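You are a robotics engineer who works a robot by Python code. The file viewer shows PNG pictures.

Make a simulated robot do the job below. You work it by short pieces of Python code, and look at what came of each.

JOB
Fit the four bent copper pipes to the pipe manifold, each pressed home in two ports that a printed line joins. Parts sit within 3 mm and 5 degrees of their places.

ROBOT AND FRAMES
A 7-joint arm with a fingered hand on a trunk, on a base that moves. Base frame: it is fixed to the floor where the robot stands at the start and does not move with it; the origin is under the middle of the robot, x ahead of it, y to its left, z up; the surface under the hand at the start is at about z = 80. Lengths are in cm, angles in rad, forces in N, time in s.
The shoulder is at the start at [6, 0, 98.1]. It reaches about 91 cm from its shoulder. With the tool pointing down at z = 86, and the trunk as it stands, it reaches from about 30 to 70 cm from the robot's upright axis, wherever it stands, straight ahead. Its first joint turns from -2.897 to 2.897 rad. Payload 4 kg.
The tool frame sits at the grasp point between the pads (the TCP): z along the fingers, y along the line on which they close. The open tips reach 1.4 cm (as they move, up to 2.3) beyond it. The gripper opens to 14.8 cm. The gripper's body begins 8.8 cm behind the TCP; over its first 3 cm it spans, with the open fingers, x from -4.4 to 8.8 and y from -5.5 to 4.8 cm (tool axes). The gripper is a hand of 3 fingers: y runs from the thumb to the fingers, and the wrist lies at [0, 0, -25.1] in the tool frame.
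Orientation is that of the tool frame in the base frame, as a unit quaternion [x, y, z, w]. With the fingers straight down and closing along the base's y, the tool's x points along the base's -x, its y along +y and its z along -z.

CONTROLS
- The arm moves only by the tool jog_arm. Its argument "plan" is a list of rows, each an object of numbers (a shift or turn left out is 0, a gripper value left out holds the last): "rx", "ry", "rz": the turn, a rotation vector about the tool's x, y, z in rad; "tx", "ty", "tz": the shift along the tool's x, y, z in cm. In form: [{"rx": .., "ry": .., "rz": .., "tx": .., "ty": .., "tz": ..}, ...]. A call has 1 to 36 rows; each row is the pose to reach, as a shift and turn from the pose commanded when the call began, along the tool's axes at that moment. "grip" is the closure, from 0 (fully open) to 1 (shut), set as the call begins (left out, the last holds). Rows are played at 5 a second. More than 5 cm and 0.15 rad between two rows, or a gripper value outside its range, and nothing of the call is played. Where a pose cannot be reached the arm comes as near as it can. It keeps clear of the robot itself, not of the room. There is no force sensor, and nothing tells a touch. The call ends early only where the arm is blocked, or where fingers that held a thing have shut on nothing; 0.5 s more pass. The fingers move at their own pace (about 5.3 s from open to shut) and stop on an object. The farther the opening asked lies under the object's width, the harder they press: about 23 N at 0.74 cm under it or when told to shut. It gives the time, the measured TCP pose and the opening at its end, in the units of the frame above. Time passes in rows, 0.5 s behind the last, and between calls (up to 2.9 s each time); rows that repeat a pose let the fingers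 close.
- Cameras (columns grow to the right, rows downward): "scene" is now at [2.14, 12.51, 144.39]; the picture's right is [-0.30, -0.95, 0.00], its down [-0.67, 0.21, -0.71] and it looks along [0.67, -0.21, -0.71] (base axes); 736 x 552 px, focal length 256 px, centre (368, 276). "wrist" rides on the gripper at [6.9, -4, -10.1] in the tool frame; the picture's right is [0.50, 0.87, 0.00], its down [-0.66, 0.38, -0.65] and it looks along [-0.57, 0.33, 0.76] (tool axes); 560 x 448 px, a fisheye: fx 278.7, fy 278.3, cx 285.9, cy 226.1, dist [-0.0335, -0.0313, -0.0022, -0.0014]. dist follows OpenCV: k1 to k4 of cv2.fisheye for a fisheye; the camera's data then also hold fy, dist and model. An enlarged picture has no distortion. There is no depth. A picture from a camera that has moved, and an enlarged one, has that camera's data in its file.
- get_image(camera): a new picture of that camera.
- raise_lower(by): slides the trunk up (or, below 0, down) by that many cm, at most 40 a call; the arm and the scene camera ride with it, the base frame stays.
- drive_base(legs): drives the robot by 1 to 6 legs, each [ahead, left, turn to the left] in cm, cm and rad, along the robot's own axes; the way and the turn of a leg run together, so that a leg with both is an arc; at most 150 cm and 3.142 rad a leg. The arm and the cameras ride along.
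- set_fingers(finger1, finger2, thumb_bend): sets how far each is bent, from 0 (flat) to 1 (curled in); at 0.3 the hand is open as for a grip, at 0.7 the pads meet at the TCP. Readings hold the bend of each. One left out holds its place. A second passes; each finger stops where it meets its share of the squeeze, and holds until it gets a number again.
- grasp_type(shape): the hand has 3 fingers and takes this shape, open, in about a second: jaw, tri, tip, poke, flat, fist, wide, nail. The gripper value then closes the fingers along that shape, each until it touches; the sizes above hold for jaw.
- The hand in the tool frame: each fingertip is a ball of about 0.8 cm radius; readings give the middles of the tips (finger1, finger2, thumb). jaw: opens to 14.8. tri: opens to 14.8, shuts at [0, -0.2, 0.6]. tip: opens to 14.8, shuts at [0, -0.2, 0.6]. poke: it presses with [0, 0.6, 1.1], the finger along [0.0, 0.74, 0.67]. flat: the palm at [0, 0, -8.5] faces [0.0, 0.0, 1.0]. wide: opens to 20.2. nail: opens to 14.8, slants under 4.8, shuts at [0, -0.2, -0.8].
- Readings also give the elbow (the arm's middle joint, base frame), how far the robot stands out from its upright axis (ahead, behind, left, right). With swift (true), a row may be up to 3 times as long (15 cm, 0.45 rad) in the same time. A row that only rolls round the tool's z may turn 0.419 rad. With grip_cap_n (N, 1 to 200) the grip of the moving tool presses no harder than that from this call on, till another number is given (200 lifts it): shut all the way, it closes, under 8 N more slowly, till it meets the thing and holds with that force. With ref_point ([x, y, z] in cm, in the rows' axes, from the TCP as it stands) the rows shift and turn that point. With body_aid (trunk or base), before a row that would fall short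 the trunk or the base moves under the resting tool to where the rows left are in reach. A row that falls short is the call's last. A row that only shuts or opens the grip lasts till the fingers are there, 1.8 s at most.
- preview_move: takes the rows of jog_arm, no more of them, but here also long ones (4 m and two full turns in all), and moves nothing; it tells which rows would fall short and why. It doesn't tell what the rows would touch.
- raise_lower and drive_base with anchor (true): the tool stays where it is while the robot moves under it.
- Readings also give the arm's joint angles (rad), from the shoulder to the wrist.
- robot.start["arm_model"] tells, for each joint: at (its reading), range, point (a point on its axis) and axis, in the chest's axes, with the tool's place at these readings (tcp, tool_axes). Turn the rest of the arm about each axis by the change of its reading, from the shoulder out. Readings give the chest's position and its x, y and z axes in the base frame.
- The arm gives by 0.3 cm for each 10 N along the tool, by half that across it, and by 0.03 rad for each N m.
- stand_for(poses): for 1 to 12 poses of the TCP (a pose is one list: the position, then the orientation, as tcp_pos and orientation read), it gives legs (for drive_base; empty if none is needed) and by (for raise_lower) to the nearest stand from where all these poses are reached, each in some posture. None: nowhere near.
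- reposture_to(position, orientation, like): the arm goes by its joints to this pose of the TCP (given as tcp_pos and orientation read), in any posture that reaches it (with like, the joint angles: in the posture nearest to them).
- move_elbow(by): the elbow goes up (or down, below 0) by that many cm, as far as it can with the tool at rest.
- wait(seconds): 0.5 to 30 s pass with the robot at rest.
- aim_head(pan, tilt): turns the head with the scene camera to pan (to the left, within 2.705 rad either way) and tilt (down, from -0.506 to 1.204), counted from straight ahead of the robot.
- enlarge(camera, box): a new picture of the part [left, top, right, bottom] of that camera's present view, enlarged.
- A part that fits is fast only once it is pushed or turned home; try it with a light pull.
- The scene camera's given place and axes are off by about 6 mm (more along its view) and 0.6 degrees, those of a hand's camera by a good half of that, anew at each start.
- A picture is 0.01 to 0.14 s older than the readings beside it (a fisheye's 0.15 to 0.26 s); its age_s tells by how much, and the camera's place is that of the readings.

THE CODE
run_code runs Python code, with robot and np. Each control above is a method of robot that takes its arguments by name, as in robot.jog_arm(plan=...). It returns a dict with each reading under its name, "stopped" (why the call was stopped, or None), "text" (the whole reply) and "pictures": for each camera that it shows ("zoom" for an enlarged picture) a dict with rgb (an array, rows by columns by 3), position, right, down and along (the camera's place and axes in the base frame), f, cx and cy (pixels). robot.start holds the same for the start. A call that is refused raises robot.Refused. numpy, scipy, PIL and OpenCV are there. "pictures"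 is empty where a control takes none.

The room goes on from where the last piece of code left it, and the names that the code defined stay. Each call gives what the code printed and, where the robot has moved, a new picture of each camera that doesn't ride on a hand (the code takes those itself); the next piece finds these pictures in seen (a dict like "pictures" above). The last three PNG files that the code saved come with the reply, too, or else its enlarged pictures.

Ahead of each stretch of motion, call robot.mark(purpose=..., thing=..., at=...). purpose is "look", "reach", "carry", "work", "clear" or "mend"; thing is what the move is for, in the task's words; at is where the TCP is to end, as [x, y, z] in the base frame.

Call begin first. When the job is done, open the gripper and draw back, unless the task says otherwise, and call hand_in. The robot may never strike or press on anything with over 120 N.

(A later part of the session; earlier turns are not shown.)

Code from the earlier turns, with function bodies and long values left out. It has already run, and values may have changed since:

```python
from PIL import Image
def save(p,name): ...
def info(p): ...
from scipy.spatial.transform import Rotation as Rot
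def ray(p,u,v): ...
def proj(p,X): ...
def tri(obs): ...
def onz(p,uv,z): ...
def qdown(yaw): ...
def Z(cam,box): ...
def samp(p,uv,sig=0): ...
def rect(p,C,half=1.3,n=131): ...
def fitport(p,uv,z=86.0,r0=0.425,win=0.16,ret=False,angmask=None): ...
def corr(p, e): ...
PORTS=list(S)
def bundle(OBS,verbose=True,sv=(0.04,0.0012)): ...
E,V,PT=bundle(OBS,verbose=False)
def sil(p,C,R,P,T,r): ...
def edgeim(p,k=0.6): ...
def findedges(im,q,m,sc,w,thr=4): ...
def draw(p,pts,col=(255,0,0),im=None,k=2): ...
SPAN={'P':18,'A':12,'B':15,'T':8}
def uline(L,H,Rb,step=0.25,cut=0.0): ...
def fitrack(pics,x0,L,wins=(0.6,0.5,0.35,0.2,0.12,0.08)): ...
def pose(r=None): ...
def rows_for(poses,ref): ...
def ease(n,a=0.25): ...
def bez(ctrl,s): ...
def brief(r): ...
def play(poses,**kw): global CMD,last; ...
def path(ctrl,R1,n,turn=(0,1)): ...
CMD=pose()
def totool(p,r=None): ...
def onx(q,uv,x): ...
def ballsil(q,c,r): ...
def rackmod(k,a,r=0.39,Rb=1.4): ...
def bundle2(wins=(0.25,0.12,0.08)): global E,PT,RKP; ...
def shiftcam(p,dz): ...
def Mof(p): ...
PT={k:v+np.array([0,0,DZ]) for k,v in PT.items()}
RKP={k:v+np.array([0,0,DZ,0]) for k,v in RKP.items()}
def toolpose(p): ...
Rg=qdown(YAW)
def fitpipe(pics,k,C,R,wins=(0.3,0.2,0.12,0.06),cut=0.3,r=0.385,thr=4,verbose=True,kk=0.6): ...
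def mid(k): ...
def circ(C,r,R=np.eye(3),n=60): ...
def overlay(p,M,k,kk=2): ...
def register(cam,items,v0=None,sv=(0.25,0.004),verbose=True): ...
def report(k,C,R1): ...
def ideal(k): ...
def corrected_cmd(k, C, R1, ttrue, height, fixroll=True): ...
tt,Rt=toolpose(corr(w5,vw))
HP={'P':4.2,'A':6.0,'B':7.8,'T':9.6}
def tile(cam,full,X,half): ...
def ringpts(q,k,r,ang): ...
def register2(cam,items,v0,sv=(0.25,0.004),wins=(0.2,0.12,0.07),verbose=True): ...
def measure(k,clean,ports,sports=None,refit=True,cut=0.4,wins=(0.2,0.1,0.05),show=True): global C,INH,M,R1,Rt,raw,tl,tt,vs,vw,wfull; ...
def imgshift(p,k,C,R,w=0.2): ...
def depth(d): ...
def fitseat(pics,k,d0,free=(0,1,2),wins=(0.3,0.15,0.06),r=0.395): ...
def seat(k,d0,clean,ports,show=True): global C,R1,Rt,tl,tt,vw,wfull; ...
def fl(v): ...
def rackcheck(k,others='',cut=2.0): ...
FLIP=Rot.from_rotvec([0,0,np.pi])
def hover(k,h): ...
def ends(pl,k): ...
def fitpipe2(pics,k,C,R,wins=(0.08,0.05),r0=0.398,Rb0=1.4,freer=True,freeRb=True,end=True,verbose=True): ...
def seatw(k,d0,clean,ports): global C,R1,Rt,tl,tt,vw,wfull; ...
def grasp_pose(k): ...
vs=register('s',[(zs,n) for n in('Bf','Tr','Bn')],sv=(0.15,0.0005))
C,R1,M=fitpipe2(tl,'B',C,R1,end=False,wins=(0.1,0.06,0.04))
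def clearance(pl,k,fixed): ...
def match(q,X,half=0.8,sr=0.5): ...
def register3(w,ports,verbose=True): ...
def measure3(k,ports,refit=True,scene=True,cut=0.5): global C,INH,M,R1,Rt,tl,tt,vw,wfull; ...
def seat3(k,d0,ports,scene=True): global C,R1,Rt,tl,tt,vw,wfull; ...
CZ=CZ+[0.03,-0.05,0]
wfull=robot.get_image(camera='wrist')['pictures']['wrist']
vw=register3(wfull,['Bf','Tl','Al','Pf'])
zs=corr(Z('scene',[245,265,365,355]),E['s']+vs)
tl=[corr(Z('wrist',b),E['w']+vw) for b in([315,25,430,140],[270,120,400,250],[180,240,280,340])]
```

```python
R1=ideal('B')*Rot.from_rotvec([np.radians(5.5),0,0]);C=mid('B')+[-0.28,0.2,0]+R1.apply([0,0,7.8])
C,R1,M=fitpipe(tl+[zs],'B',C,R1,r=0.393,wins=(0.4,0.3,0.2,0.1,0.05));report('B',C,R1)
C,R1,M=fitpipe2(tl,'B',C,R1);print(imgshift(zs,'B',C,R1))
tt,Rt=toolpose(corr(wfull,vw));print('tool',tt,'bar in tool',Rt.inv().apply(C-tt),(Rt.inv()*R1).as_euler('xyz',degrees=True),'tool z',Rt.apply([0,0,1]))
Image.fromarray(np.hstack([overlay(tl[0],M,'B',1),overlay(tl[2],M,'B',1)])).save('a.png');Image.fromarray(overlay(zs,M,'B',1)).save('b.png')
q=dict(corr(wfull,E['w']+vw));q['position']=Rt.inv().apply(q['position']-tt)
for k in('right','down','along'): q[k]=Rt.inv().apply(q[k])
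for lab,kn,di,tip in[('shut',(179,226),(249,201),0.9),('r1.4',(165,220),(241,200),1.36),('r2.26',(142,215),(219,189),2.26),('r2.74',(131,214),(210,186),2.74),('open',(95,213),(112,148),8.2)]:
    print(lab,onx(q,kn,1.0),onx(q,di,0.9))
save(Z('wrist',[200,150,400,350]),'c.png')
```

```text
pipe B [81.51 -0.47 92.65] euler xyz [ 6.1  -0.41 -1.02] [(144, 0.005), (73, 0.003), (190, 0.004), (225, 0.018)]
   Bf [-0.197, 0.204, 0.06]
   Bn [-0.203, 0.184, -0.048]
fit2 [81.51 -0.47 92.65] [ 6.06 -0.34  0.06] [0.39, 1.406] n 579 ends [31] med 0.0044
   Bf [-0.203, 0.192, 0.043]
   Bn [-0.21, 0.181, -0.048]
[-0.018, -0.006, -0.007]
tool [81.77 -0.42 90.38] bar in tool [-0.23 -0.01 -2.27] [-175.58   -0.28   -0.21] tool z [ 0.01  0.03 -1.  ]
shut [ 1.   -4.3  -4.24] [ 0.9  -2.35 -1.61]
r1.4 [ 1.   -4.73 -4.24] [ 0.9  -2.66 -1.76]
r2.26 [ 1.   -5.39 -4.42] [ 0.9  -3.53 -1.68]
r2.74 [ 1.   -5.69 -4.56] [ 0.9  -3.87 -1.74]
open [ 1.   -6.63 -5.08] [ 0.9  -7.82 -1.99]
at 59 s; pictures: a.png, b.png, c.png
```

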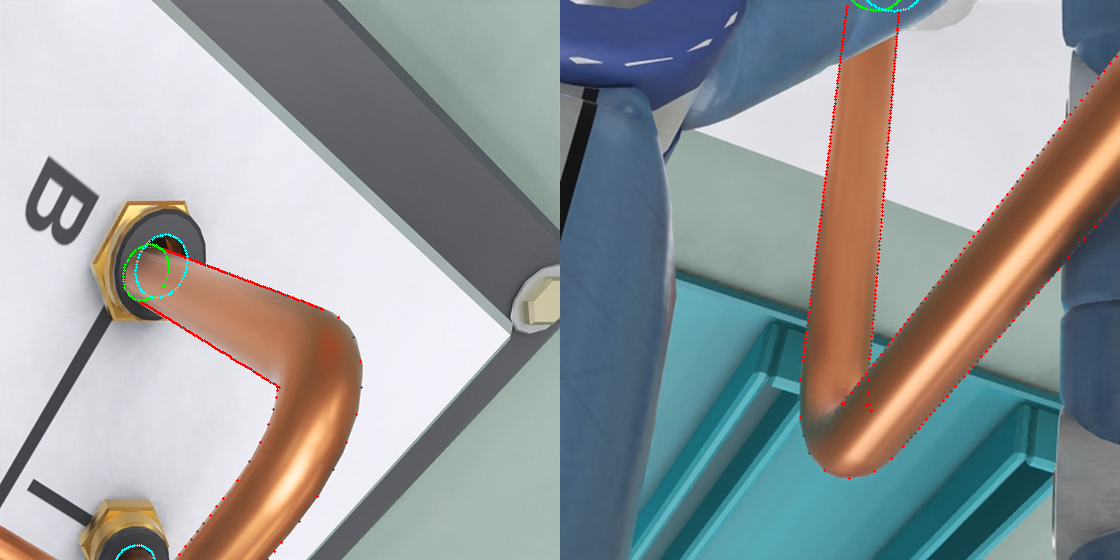

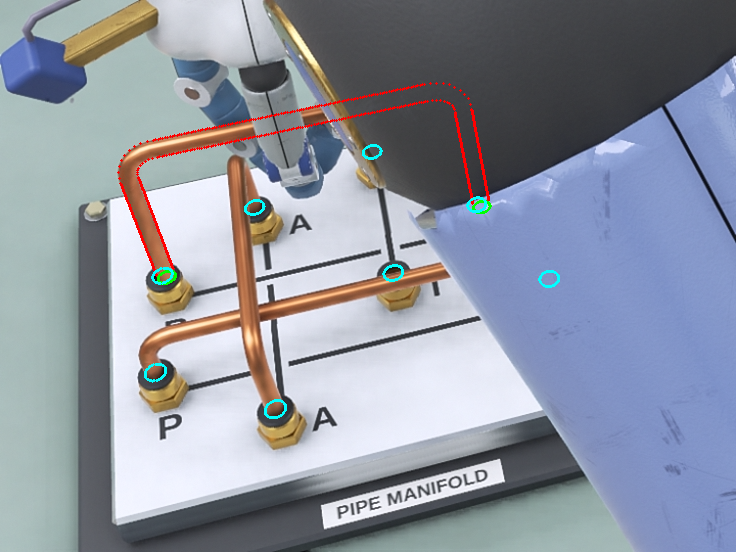

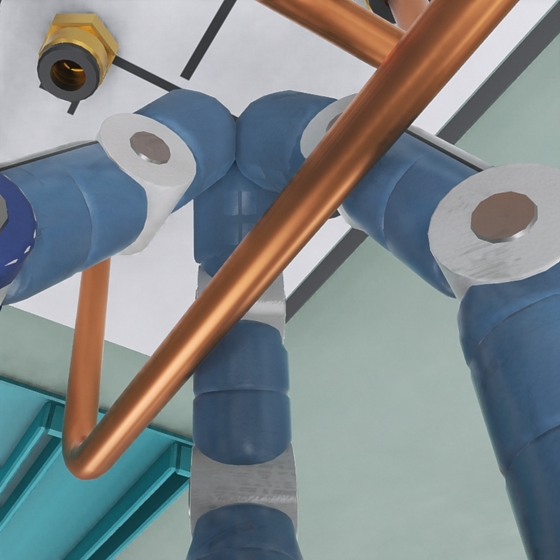

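```python
CMD_old=CMD;CMD=pose();print(CMD[0])
c0=CMD[0]
robot.mark(purpose='mend',thing='grip copper pipe B anew',at=fl(c0+[-0.15,0,2.75]))
play([(c0+np.array(d),CMD[1]) for d in([0,0.08,0.05],[0,0.15,0.3],[0,0.2,0.7],[0,0.2,1.2],[0,0.15,1.7],[0,0.08,2.2],[0,0.02,2.55],[0,0,2.72],[0,0,2.72],[0,0,2.72])],grip=0.84)
INH=(np.array([-0.23,-0.25,0.45]),Rot.from_euler('xyz',[-177.3,-0.28,-0.21],degrees=True))
measure3('B',['Bf','Tl','Al','Pf'])
```

```text
[81.6  -0.33 90.39]
t 61.3 tcp [81.62 -0.4  93.25] vs cmd [ 0.02 -0.07  0.14] [0. 0. 0.] gap 2.26 bend [0.64, 0.64, 0.64] tips [[1.67, 0.99, 0.64], [-1.7, 0.97, 0.64], [0.05, -2.04, 0.67]] stopped None
   joints [-0.536, 0.546, -0.283, 1.367, 0.173, 1.276, 0.258] chest [63.46, 53.91, 98.05] {"joints allow a turn about the tool's z of": [3.142, -4.014]}
view [ 0.16 -0.1  -0.08] [ 0.05  0.24 -0.12] [('LPn', [0.003, 0.01]), ('LBf', [-0.001, -0.003]), ('gAB', [-0.006, -0.001]), ('gBT', [-0.005, 0.004])] [('Bfi', 25, 0.008), ('Bfo', 11, 0.008), ('Tli', 57, 0.004), ('Tlo', 14, 0.007), ('Alo', 7, 0.006), ('Pfi', 10, 0.003), ('Pfo', 17, 0.007)]
 as held before:
   Bf [-0.233, 0.294, 0.046]
   Bn [-0.24, 0.288, 0.007]
pipe B [81.96 -0.14 92.4 ] euler xyz [ 0.69 -0.42 -3.1 ] [(39, 0.01), (9, 0.011), (75, 0.007)]
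   Bf [0.236, -0.481, -0.236]
   Bn [0.249, 0.042, -0.347]
fit2 [81.99 -0.1  92.48] [ 0.13 -0.35 -2.03] [0.38, 1.4] n 184 ends [] med 0.0052
   Bf [0.247, -0.518, -0.169]
   Bn [0.26, 0.013, -0.26]
   in hand was [-0.23 -0.25  0.45] [-177.3    -0.28   -0.21] fit [ 0.24 -0.29  0.67] [178.43  -0.02   1.83]
   off ideal [ 0.13 -0.35 -2.03] tool true [81.74 -0.41 93.14] true-cmd [ 0.14 -0.08  0.03]
   scene check [0.09, -0.022, -0.007]
at 61 s; pictures: scene, a.png, b.png, c.png
```

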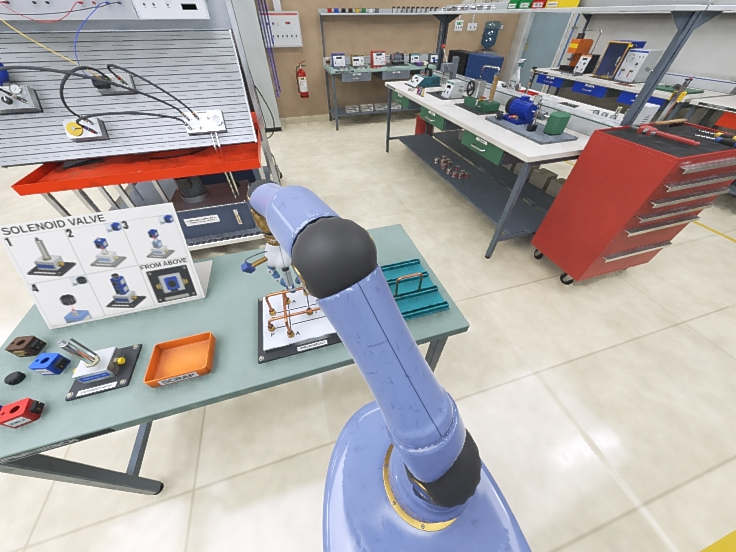

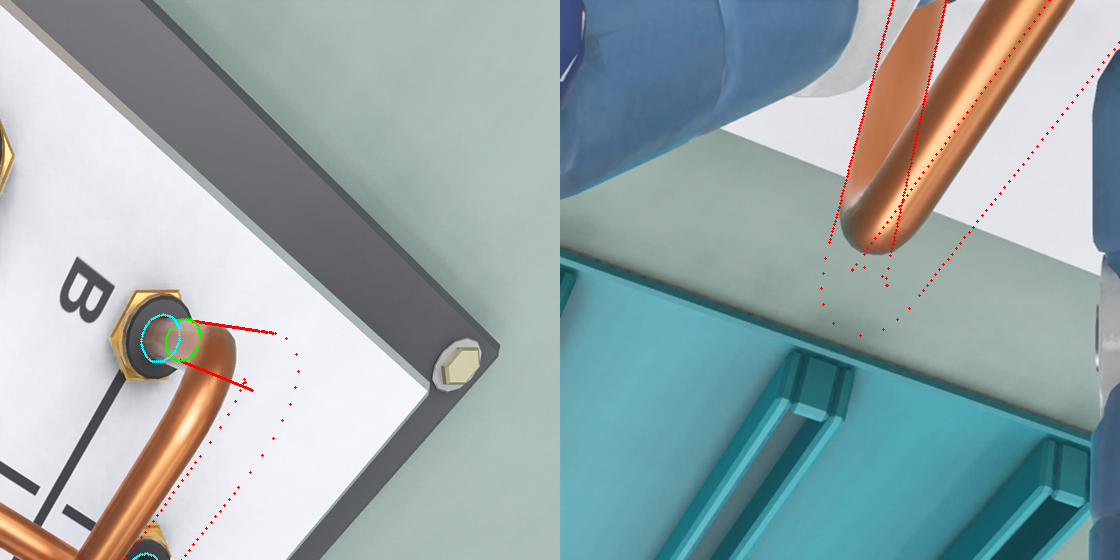

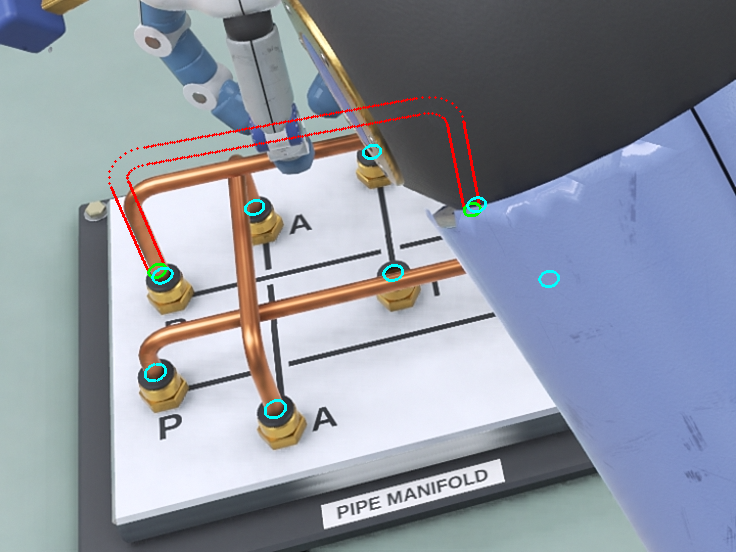

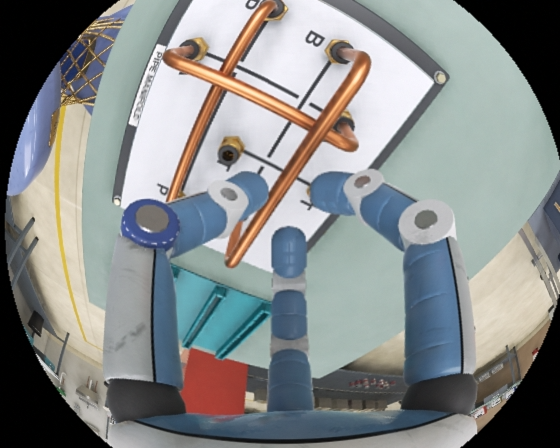

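```python
xw=seat3('B',1.55,['Bf','Tl','Al','Pf'])
```

```text
seat B depth 1.657 pitch -0.67 roll 0.47 dx 0.038 dy 0.022 yaw 0.31 n 308 med 0.003
  tool true [81.73 -0.41 93.14] true-cmd [ 0.13 -0.08  0.03] bar in tool [-0.01 -0.48  2.12]
  seat B depth 1.625 pitch 0.00 roll 0.00 dx 0.000 dy 0.000 yaw 0.00 n 213 med 0.009
at 61 s; pictures: a.png, b.png, c.png
```

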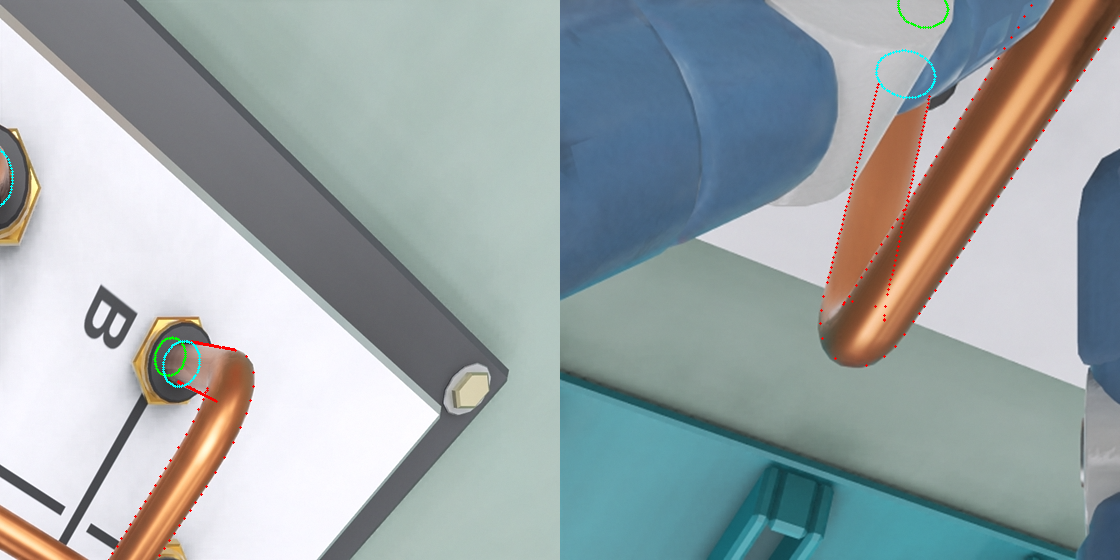

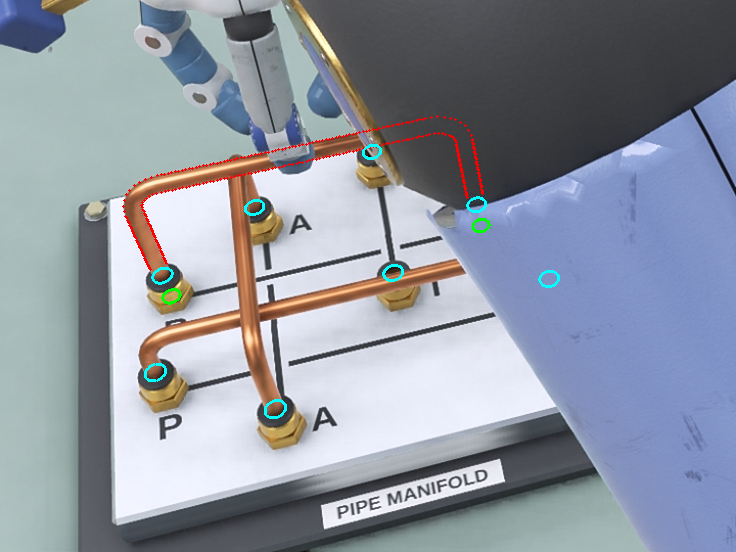

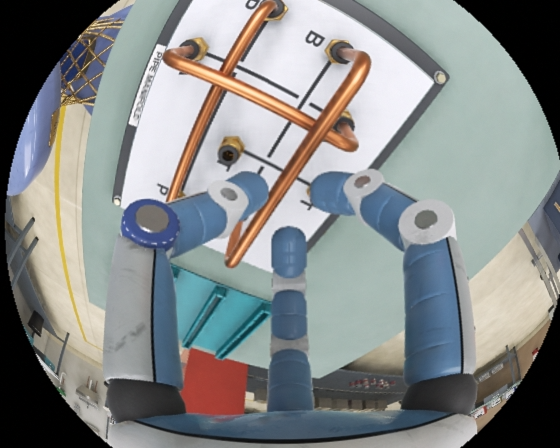

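```python
g=CMD[0]+[0,-0.02,-1.47]
robot.mark(purpose='mend',thing='grip copper pipe B anew',at=fl(g))
play(path([g],CMD[1],3)+[(g,CMD[1])]*2)
xw=seat3('B',1.65,['Bf','Tl','Al','Pf'])
b=Rt.inv().apply(C-tt);dz=float(np.clip(0.58-b[2],-0.25,0.25));print('dz',dz)
if abs(dz)<0.06: dz=0
play([(CMD[0]+[0,0,dz],CMD[1])]*4,grip=1.0)
xw=seat3('B',1.6,['Bf','Tl','Al','Pf'])
```

```text
t 62.6 tcp [81.56 -0.4  91.74] vs cmd [-0.04 -0.05  0.1 ] [0. 0. 0.] gap 2.26 bend [0.64, 0.64, 0.64] tips [[1.67, 0.99, 0.64], [-1.7, 0.97, 0.64], [0.05, -2.04, 0.67]] stopped None
   joints [-0.536, 0.559, -0.278, 1.393, 0.176, 1.237, 0.255] chest [63.46, 53.91, 98.05] {"joints allow a turn about the tool's z of": [3.142, -4.014]}
  seat B depth 1.631 pitch -1.01 roll 0.42 dx 0.042 dy 0.024 yaw 0.33 n 316 med 0.004
  tool true [81.74 -0.44 91.66] true-cmd [ 0.14 -0.09  0.02] bar in tool [-0.04 -0.57  0.61]
  seat B depth 1.624 pitch 0.00 roll 0.00 dx 0.000 dy 0.000 yaw 0.00 n 205 med 0.009
dz -0.033549785617831174
t 64.8 tcp [81.56 -0.4  91.73] vs cmd [-0.04 -0.05  0.09] [0. 0. 0.] gap 0.68 bend [0.71, 0.71, 0.66] tips [[0.49, 0.35, 0.51], [-0.53, 0.36, 0.55], [0.07, -1.41, 0.48]] stopped None
   joints [-0.536, 0.559, -0.278, 1.393, 0.176, 1.237, 0.255] chest [63.46, 53.91, 98.05] {"joints allow a turn about the tool's z of": [3.142, -4.014]}
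  seat B depth 1.596 pitch -0.71 roll -0.02 dx 0.041 dy 0.015 yaw 0.25 n 278 med 0.004
  tool true [81.75 -0.45 91.6 ] true-cmd [ 0.15 -0.1  -0.04] bar in tool [-0.02 -0.62  0.52]
  seat B depth 1.617 pitch 0.00 roll 0.00 dx 0.000 dy 0.000 yaw 0.00 n 204 med 0.013
at 65 s; pictures: scene, a.png, b.png, c.png
```

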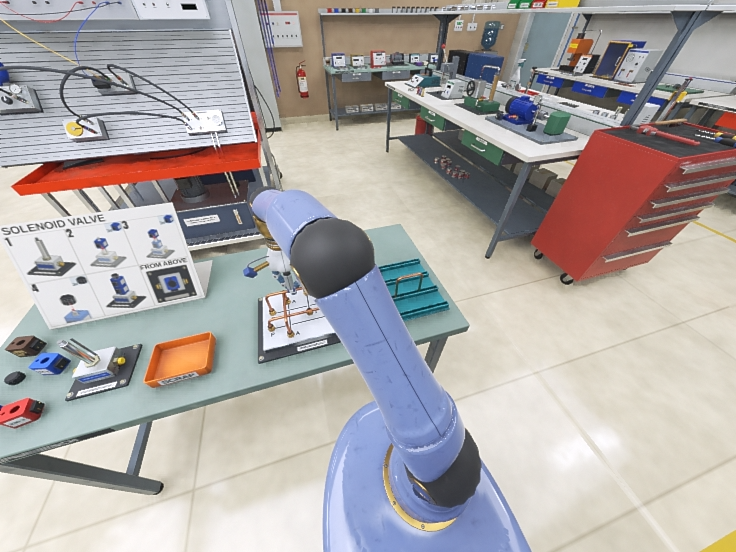

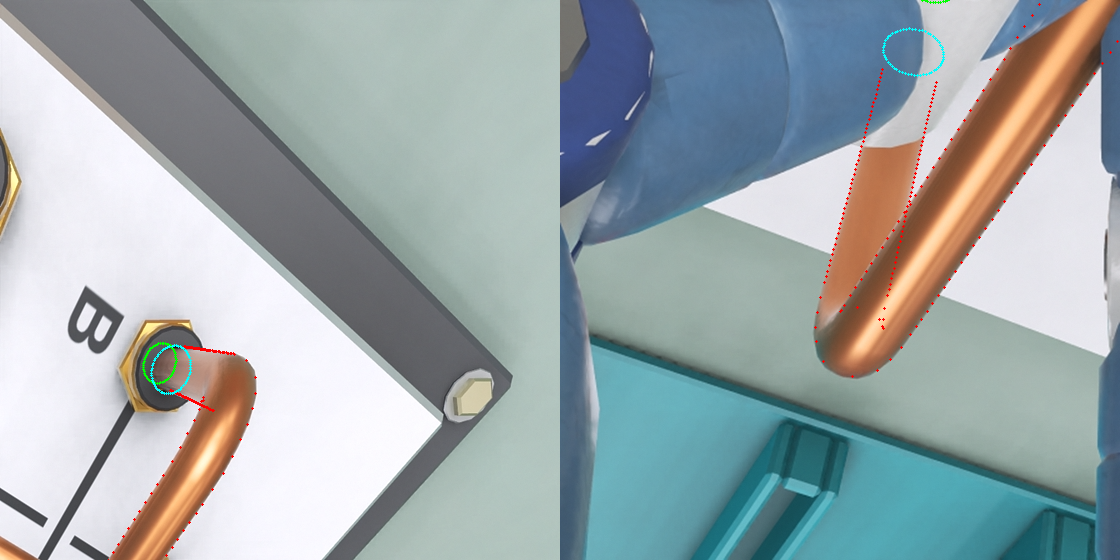

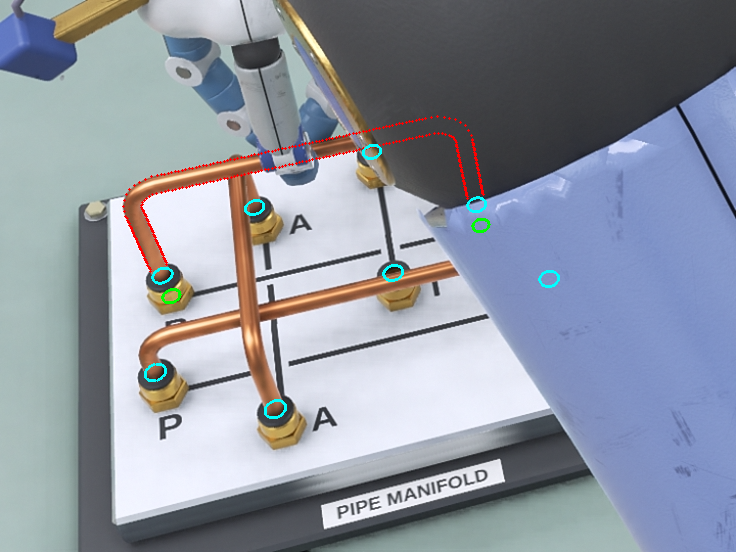

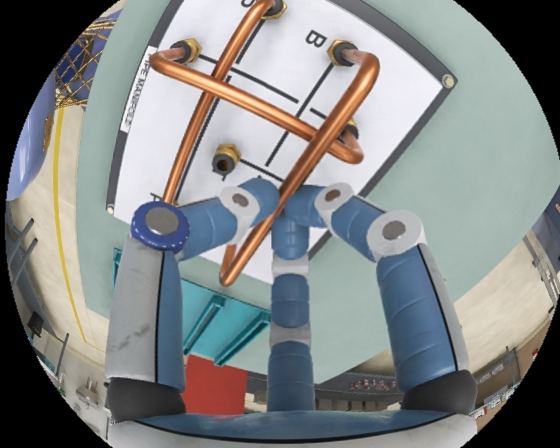

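```python
CZ=CMD[0]+[0,0,1.62];RZ=CMD[1]
robot.mark(purpose='work',thing='press copper pipe B home in the B ports',at=fl(depth(1.8)[0]))
play([depth(d) for d in(1.85,2.1,2.24,2.24,2.24)])
xw=seat3('B',1.75,['Bf','Tl','Al','Pf'])
```

```text
t 65.9 tcp [81.65 -0.34 91.46] vs cmd [0.05 0.01 0.44] [-0.   -0.11 -0.  ] gap 0.69 bend [0.71, 0.71, 0.66] tips [[0.51, 0.4, 0.44], [-0.53, 0.36, 0.55], [0.07, -1.41, 0.48]] stopped None
   joints [-0.534, 0.562, -0.278, 1.396, 0.176, 1.23, 0.253] chest [63.45, 53.95, 98.05] {"joints allow a turn about the tool's z of": [3.316, -4.014]}
  seat B depth 1.785 pitch -0.51 roll 0.31 dx 0.007 dy 0.037 yaw 0.23 n 288 med 0.004
  tool true [81.73 -0.45 91.34] true-cmd [ 0.13 -0.1   0.32] bar in tool [-0.02 -0.61  0.45]
  seat B depth 1.781 pitch 0.00 roll 0.00 dx 0.000 dy 0.000 yaw 0.00 n 204 med 0.009
at 66 s; pictures: scene, a.png, b.png, c.png
```

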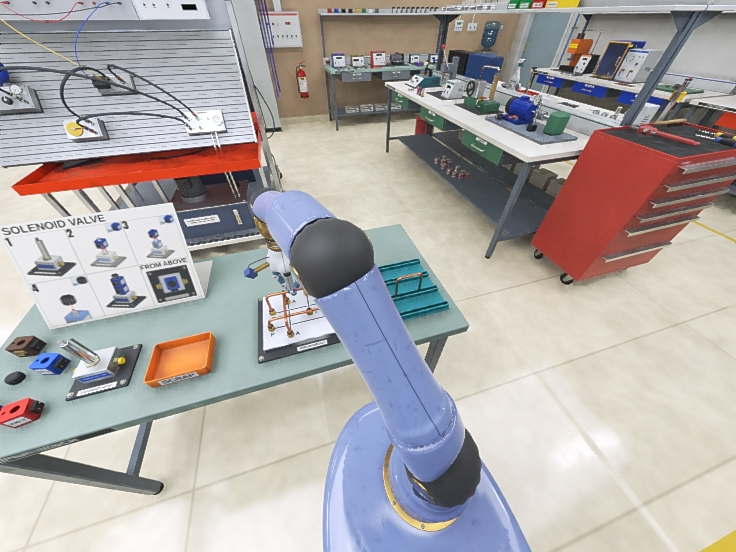

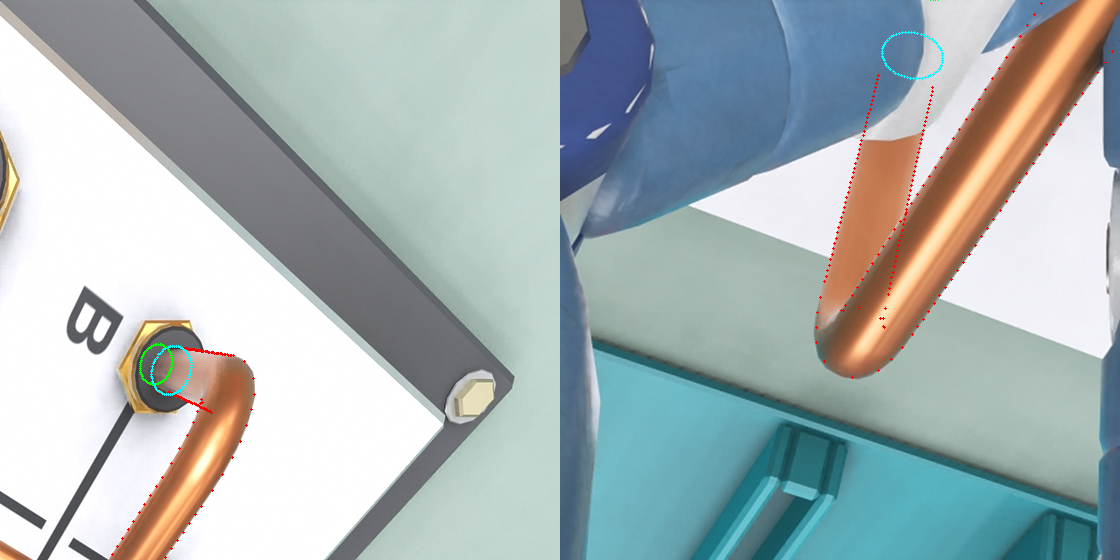

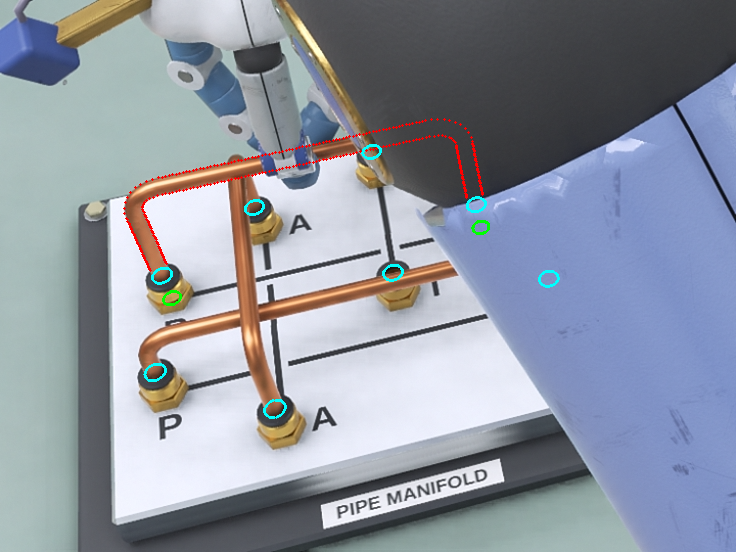

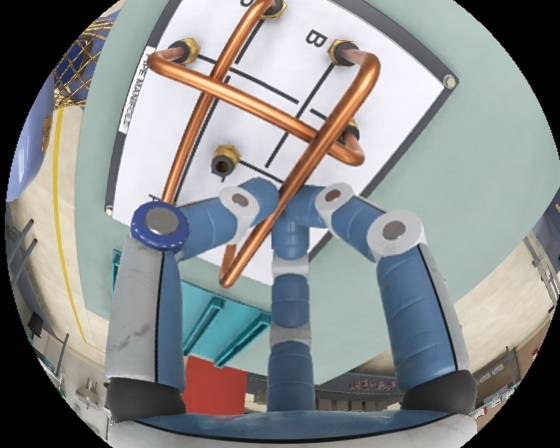

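```python
robot.mark(purpose='work',thing='light pull on copper pipe B to check that it holds',at=fl(depth(1.58)[0]))
play([depth(d) for d in(1.9,1.68,1.58,1.58,1.58)])
xw=seat3('B',1.7,['Bf','Tl','Al','Pf'])
```

```text
t 67.8 tcp [81.58 -0.27 91.95] vs cmd [-0.02  0.08  0.27] [0. 0. 0.] gap 0.66 bend [0.71, 0.71, 0.67] tips [[0.55, 0.33, 0.51], [-0.56, 0.2, 0.53], [0.02, -0.86, 0.33]] stopped None
   joints [-0.534, 0.557, -0.278, 1.388, 0.175, 1.243, 0.257] chest [63.46, 53.92, 98.06] {"joints allow a turn about the tool's z of": [3.142, -4.014]}
  seat B depth 1.777 pitch -0.61 roll 0.41 dx 0.018 dy 0.054 yaw 0.26 n 228 med 0.004
  tool true [81.73 -0.47 91.87] true-cmd [ 0.13 -0.12  0.19] bar in tool [-0.02 -0.62  0.97]
  seat B depth 1.779 pitch 0.00 roll 0.00 dx 0.000 dy 0.000 yaw 0.00 n 213 med 0.009
at 68 s; pictures: scene, a.png, b.png, c.png
```

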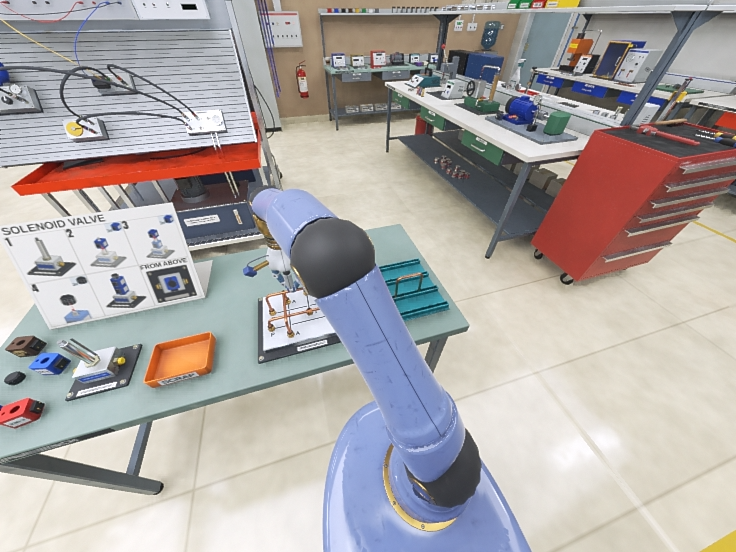

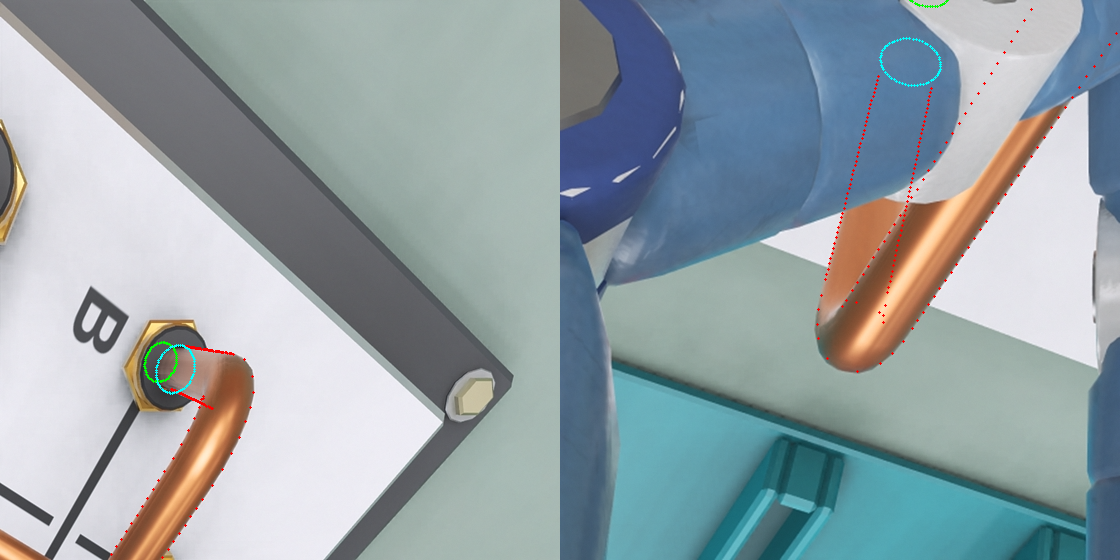

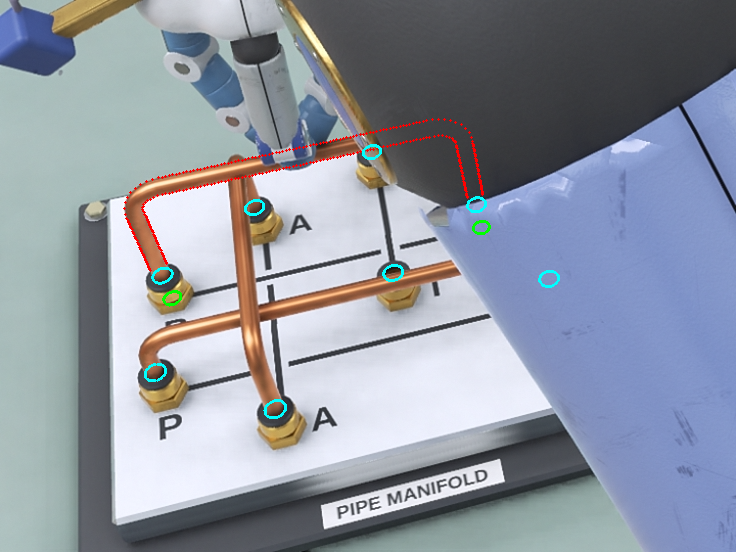

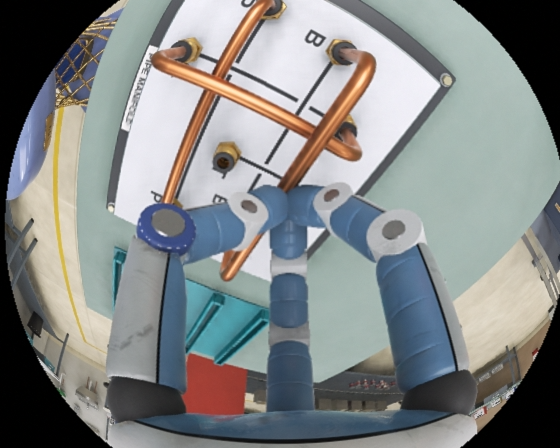

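```python
CMD=(CMD[0]+[0.16,-0.02,0.17],Rot.from_rotvec(np.radians([-0.28,0.28,-0.17]))*CMD[1]);RZ=CMD[1]
def grasp_pose(k): return RKP[k][:3]-Rg.apply([0,-0.56,0.56])-np.array([0.05,-0.04,-0.18])
c0=CMD[0]
robot.mark(purpose='clear',thing='copper pipe B',at=fl(c0+[0,0,2.3]))
play([(c0,RZ)]*3+[(c0+[0,0,0.6],RZ),(c0+[0,0,2.3],RZ)],grip=0.77)
g=grasp_pose('T');c0=CMD[0]
robot.mark(purpose='reach',thing='tallest, shortest copper pipe (T)',at=fl(g))
pl=path([c0+[-3,0,3],g+[6,0,7],g+[0,0,7],g+[0,0,5],g],Rg,14,turn=(0.02,0.8))
print(np.array([p for p,_ in pl])[-7:]-g);pv=robot.preview_move(plan=rows_for(pl,CMD))['text'];print(pv)
assert pv.startswith('every row')
play(pl+[pl[-1]])
I=rackcheck('T')
zs=Z('scene',[250,265,370,355]);vs=register2('s',[(zs,n) for n in PORTS],vs,sv=(0.15,0.0005))
zc=corr(zs,E['s']+vs);im=None
for k in 'PAB':
    x,Ms=fitseat([zc],k,1.75,free=(0,1) if k in 'PB' else (0,2),r=0.385);im=draw(zc,sil(zc,*Ms)[0],im=im,k=1)
Image.fromarray(im).save('c.png')
```

```text
t 70.5 tcp [81.71 -0.33 93.96] vs cmd [-0.05  0.04 -0.19] [ 0.28 -0.28  0.17] gap 3.37 bend [0.61, 0.61, 0.61] tips [[2.21, 1.21, 0.61], [-2.18, 1.29, 0.65], [-0.06, -2.44, 0.55]] stopped None
   joints [-0.534, 0.541, -0.278, 1.346, 0.168, 1.3, 0.264] chest [63.47, 53.91, 98.05] {"joints allow a turn about the tool's z of": [3.142, -4.014]}
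[[11.53 -1.24  6.31]
 [ 7.89 -0.79  6.24]
 [ 4.28 -0.38  5.87]
 [ 0.96 -0.06  4.48]
 [ 0.05 -0.    2.09]
 [ 0.   -0.    0.52]
 [ 0.    0.    0.  ]]
every row is in reach
fingertips at the last pose, as now bent (base frame): [[49.8, 2.5, 90.1], [45.4, 2.5, 90.1], [47.7, 6.3, 90.1]]
t 74.0 tcp [47.7   3.76 90.75] vs cmd [-0.09  0.   -0.13] [ 0.11 -0.23 -0.05] gap 3.37 bend [0.61, 0.61, 0.61] tips [[2.21, 1.21, 0.61], [-2.18, 1.29, 0.65], [-0.06, -2.44, 0.55]] stopped None
   joints [0.009, 0.436, -0.445, 1.651, 0.209, 1.105, -0.494] chest [63.45, 53.91, 98.01] {"joints allow a turn about the tool's z of": [4.189, -2.793]}
pipe T [47.72  4.22 90.21] euler xyz [ 0.08 -0.28 -0.73] [(117, 0.003), (164, 0.004), (156, 0.005)]
   in hand [-0.04 -0.56  0.47] [179.96   0.01  -0.25]
s view [-0.   -0.05 -0.05] [ 0.   -0.    0.01] [0.453, 0.754] [('Pfi', 30, 0.008), ('Pfo', 14, 0.009), ('Bfi', 34, 0.009), ('Bfo', 14, 0.016), ('Ari', 26, 0.009), ('Aro', 7, 0.014), ('Ali', 33, 0.012), ('Alo', 13, 0.009), ('Tri', 33, 0.025), ('Tli', 28, 0.005), ('Tlo', 25, 0.009), ('Bni', 22, 0.019), ('Bno', 13, 0.01), ('Pni', 19, 0.014), ('Pno', 14, 0.005)]
  seat P depth 1.758 pitch 0.07 roll 0.00 dx 0.000 dy 0.000 yaw 0.00 n 247 med 0.009
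  seat A depth 1.804 pitch 0.00 roll 0.04 dx 0.000 dy 0.000 yaw 0.00 n 201 med 0.015
  seat B depth 1.757 pitch 0.07 roll 0.00 dx 0.000 dy 0.000 yaw 0.00 n 382 med 0.009
at 74 s; pictures: scene, a.png, b.png, c.png
```

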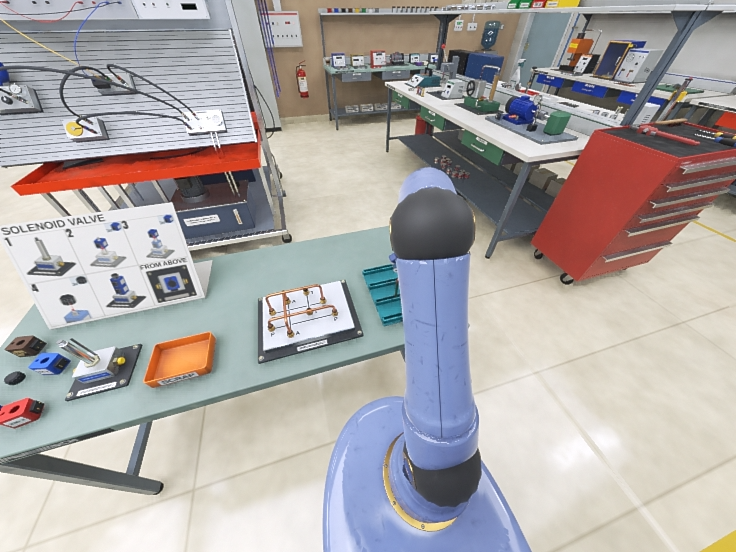

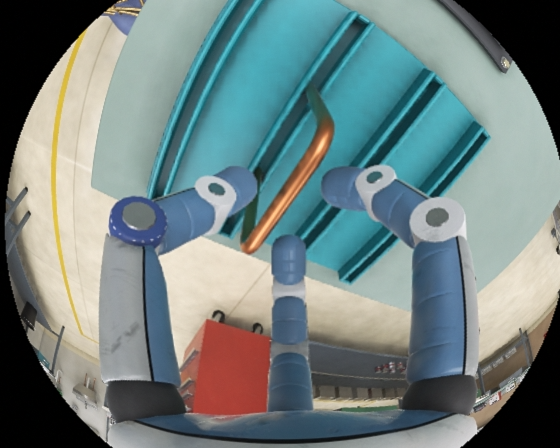

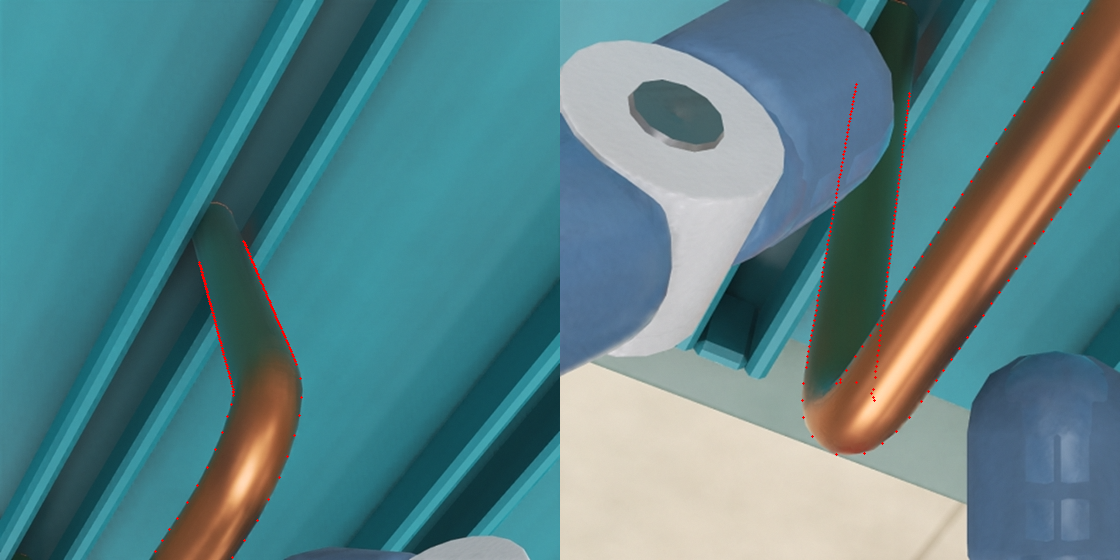

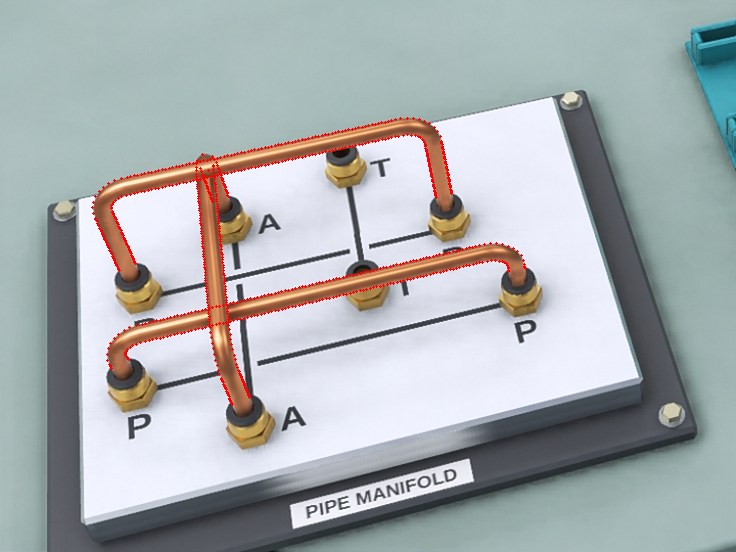

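```python
I0=I
play([(CMD[0]+[0,0,0.09],CMD[1])]*4,grip=1.0)
I=rackcheck('T')
```

```text
t 76.3 tcp [47.65  3.87 90.79] vs cmd [-0.14  0.11 -0.18] [ 0.11 -0.23 -0.05] gap 0.98 bend [0.71, 0.71, 0.67] tips [[0.56, 0.46, 0.24], [-0.47, 0.51, 0.5], [-0.01, -1.33, 0.49]] stopped None
   joints [0.007, 0.436, -0.445, 1.649, 0.209, 1.108, -0.494] chest [63.45, 53.91, 98.01] {"joints allow a turn about the tool's z of": [4.189, -2.793]}
pipe T [47.71  4.24 90.4 ] euler xyz [-4.17  2.4  -1.16] [(127, 0.019), (84, 0.009), (55, 0.014)]
   in hand [-0.03 -0.51  0.29] [175.86  -2.84   0.11]
at 76 s; pictures: scene, a.png, b.png
```

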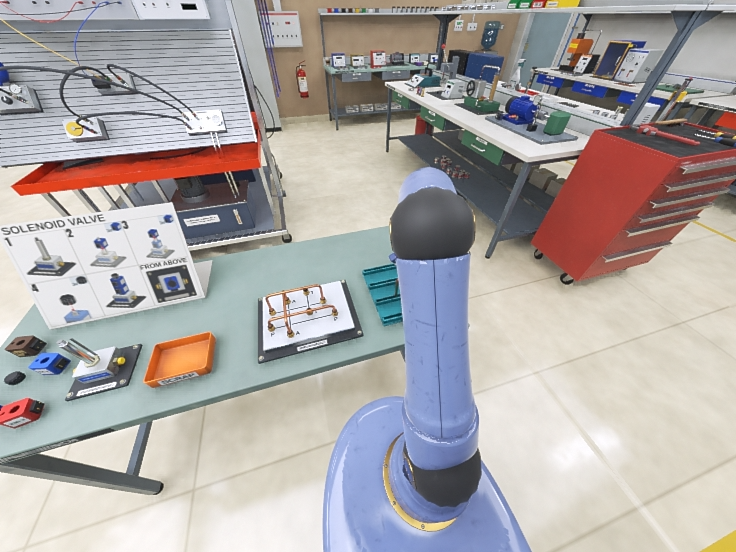

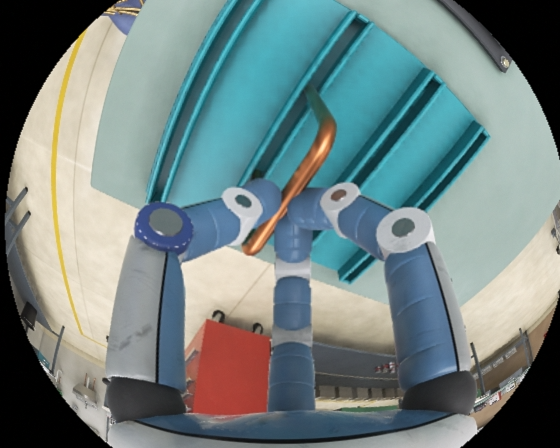

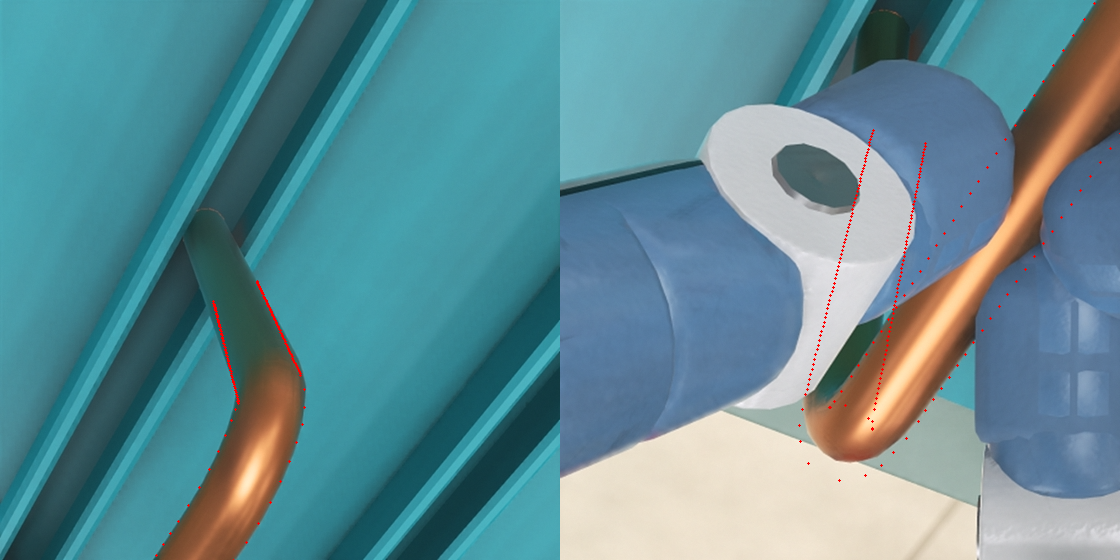

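```python
w=robot.get_image(camera='wrist')['pictures']['wrist'];t,R=toolpose(w);C=t+R.apply(I0[0]+[0,0.08,0]);R1=R*I0[1]*Rot.from_rotvec([0.012,0,0])
tl=[corr(Z('wrist',b),E['w']) for b in([275,70,370,165],[260,130,350,220],[210,165,310,265])]
C,R1,M=fitpipe2(tl,'T',C,R1,end=False,wins=(0.12,0.1,0.06,0.04),freeRb=False);I=(R.inv().apply(C-t),R.inv()*R1);print(I[0],I[1].as_euler('xyz',degrees=True))
Image.fromarray(np.hstack([overlay(p,M,'T',1) for p in(tl[0],tl[2])])).save('a.png')
```

```text
fit2 [47.73  4.21 90.3 ] [ -0.94   0.59 -89.5 ] [0.393, 1.4] n 248 ends [] med 0.0003
   Tl [-27.074, 0.779, -4.175]
   Tr [-34.929, 8.851, -4.205]
[-0.   -0.47  0.39] [179.05  -0.23  -0.52]
at 76 s; pictures: a.png
```

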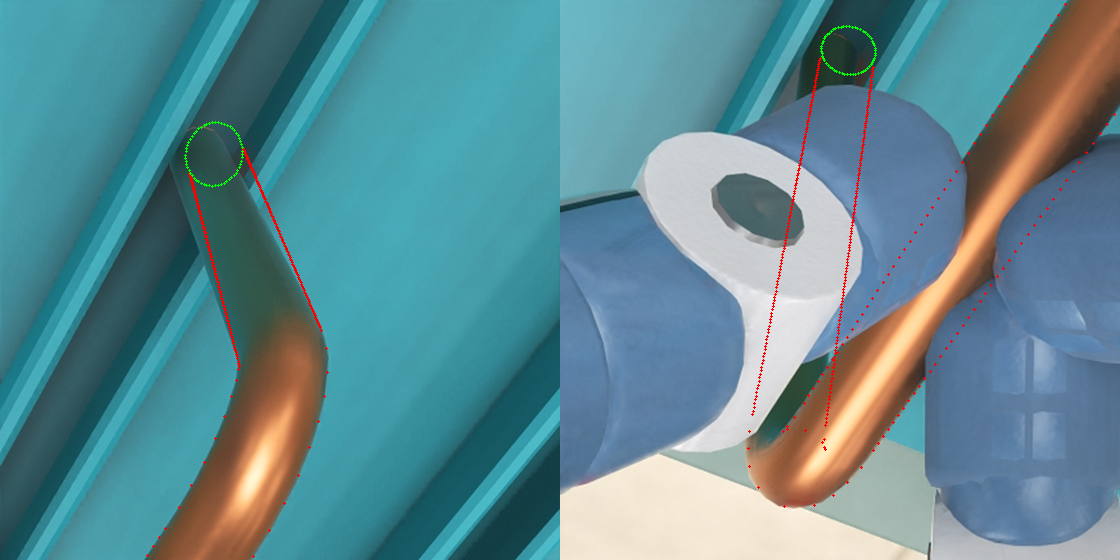

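```python
INH=(np.array([0.0,-0.48,0.43]),Rot.from_euler('xyz',[180.2,0,-0.4],degrees=True)*FLIP)
OFF=np.array([-0.15,-0.16,-0.08])
h,Rh=hover('T',0.7);c0=CMD[0];print(h,Rh.apply([1,0,0]))
pl=path([c0+[0,0,8],c0+[0,0,14],c0+[10,-2,13],h+[-3,0,9],h+[0,0,7],h],Rh,19,turn=(0.12,0.88))
ends(pl,'T');pv=robot.preview_move(plan=rows_for(pl,CMD))['text'];print(pv);cl=clearance(pl,'T','PAB');print(cl)
assert pv.startswith('every row') and min(cl.values())>1.2
robot.mark(purpose='carry',thing='copper pipe T to the two T ports',at=fl(h))
play(pl+[pl[-1]]*2)
wfull=robot.get_image(camera='wrist')['pictures']['wrist'];save(wfull,'a.png');save(Z('scene',[245,265,365,355]),'b.png')
print({n:proj(corr(wfull,E['w']),PT[n])[0].round() for n in PORTS})
```

```text
[78.44 -0.6  95.7 ] [-0.02 -1.    0.  ]
[47.79  3.76 91.29] [43.8   4.32 81.26] [51.8   4.22 81.26]
[47.79  3.76 92.25] [43.8   4.32 82.22] [51.8   4.22 82.22]
[47.83  3.75 93.85] [43.84  4.31 83.82] [51.84  4.21 83.82]
[48.07  3.7  96.07] [44.08  4.27 86.04] [52.08  4.17 86.04]
[49.03  3.53 98.76] [45.14  4.62 88.73] [53.06  3.45 88.73]
[ 51.08   3.17 100.93] [47.39  4.81 90.91] [55.06  2.51 90.9 ]
[ 53.77   2.72 102.24] [50.36  4.88 92.21] [57.61  1.49 92.21]
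[ 56.68   2.26 102.98] [53.61  4.88 92.95] [60.29  0.48 92.94]
[ 59.65   1.8  103.37] [57.    4.84 93.35] [62.97 -0.49 93.34]
[ 62.65   1.35 103.54] [60.46  4.74 93.51] [65.6  -1.39 93.5 ]
[ 65.66   0.92 103.51] [63.98  4.59 93.48] [68.17 -2.22 93.47]
[ 68.66   0.51 103.29] [67.52  4.38 93.26] [70.69 -2.97 93.25]
[ 71.63   0.13 102.82] [71.07  4.12 92.79] [73.13 -3.61 92.79]
[ 74.52  -0.22 101.96] [74.53  3.81 91.93] [75.46 -4.14 91.93]
[ 76.92  -0.48 100.43] [77.47  3.51 90.4 ] [77.33 -4.49 90.4 ]
[78.07 -0.58 98.54] [78.63  3.41 88.51] [78.48 -4.59 88.51]
[78.39 -0.6  96.98] [78.94  3.39 86.95] [78.79 -4.61 86.95]
[78.44 -0.6  96.02] [78.99  3.39 85.99] [78.84 -4.61 85.99]
[78.44 -0.6  95.7 ] [78.99  3.39 85.67] [78.85 -4.61 85.67]
max turn 0.14544309752518766
every row is in reach
fingertips at the last pose, as now bent (base frame): [[77.8, -1.1, 95.3], [77.8, 0.0, 95.1], [79.6, -0.6, 95.1]]
{'P': np.float64(1.53), 'A': np.float64(5.05), 'B': np.float64(2.37)}
t 80.6 tcp [78.31 -0.47 95.6 ] vs cmd [-0.13  0.13 -0.1 ] [ 0.24 -0.12 -0.03] gap 0.98 bend [0.71, 0.71, 0.67] tips [[0.56, 0.46, 0.24], [-0.51, 0.52, 0.36], [-0.01, -1.33, 0.49]] stopped None
   joints [-0.677, 0.529, -0.571, 1.382, 0.286, 1.316, 1.689] chest [63.46, 53.91, 98.04] {"joints allow a turn about the tool's z of": [1.745, -5.061]}
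{'Pf': array([139., 138.]), 'Bf': array([162.,  83.]), 'Ar': array([228.,  69.]), 'Al': array([176., 189.]), 'Tr': array([314.,  83.]), 'Tl': array([263., 165.]), 'Bn': array([328., 161.]), 'Pn': array([317., 217.])}
at 81 s; pictures: scene, a.png, b.png
```

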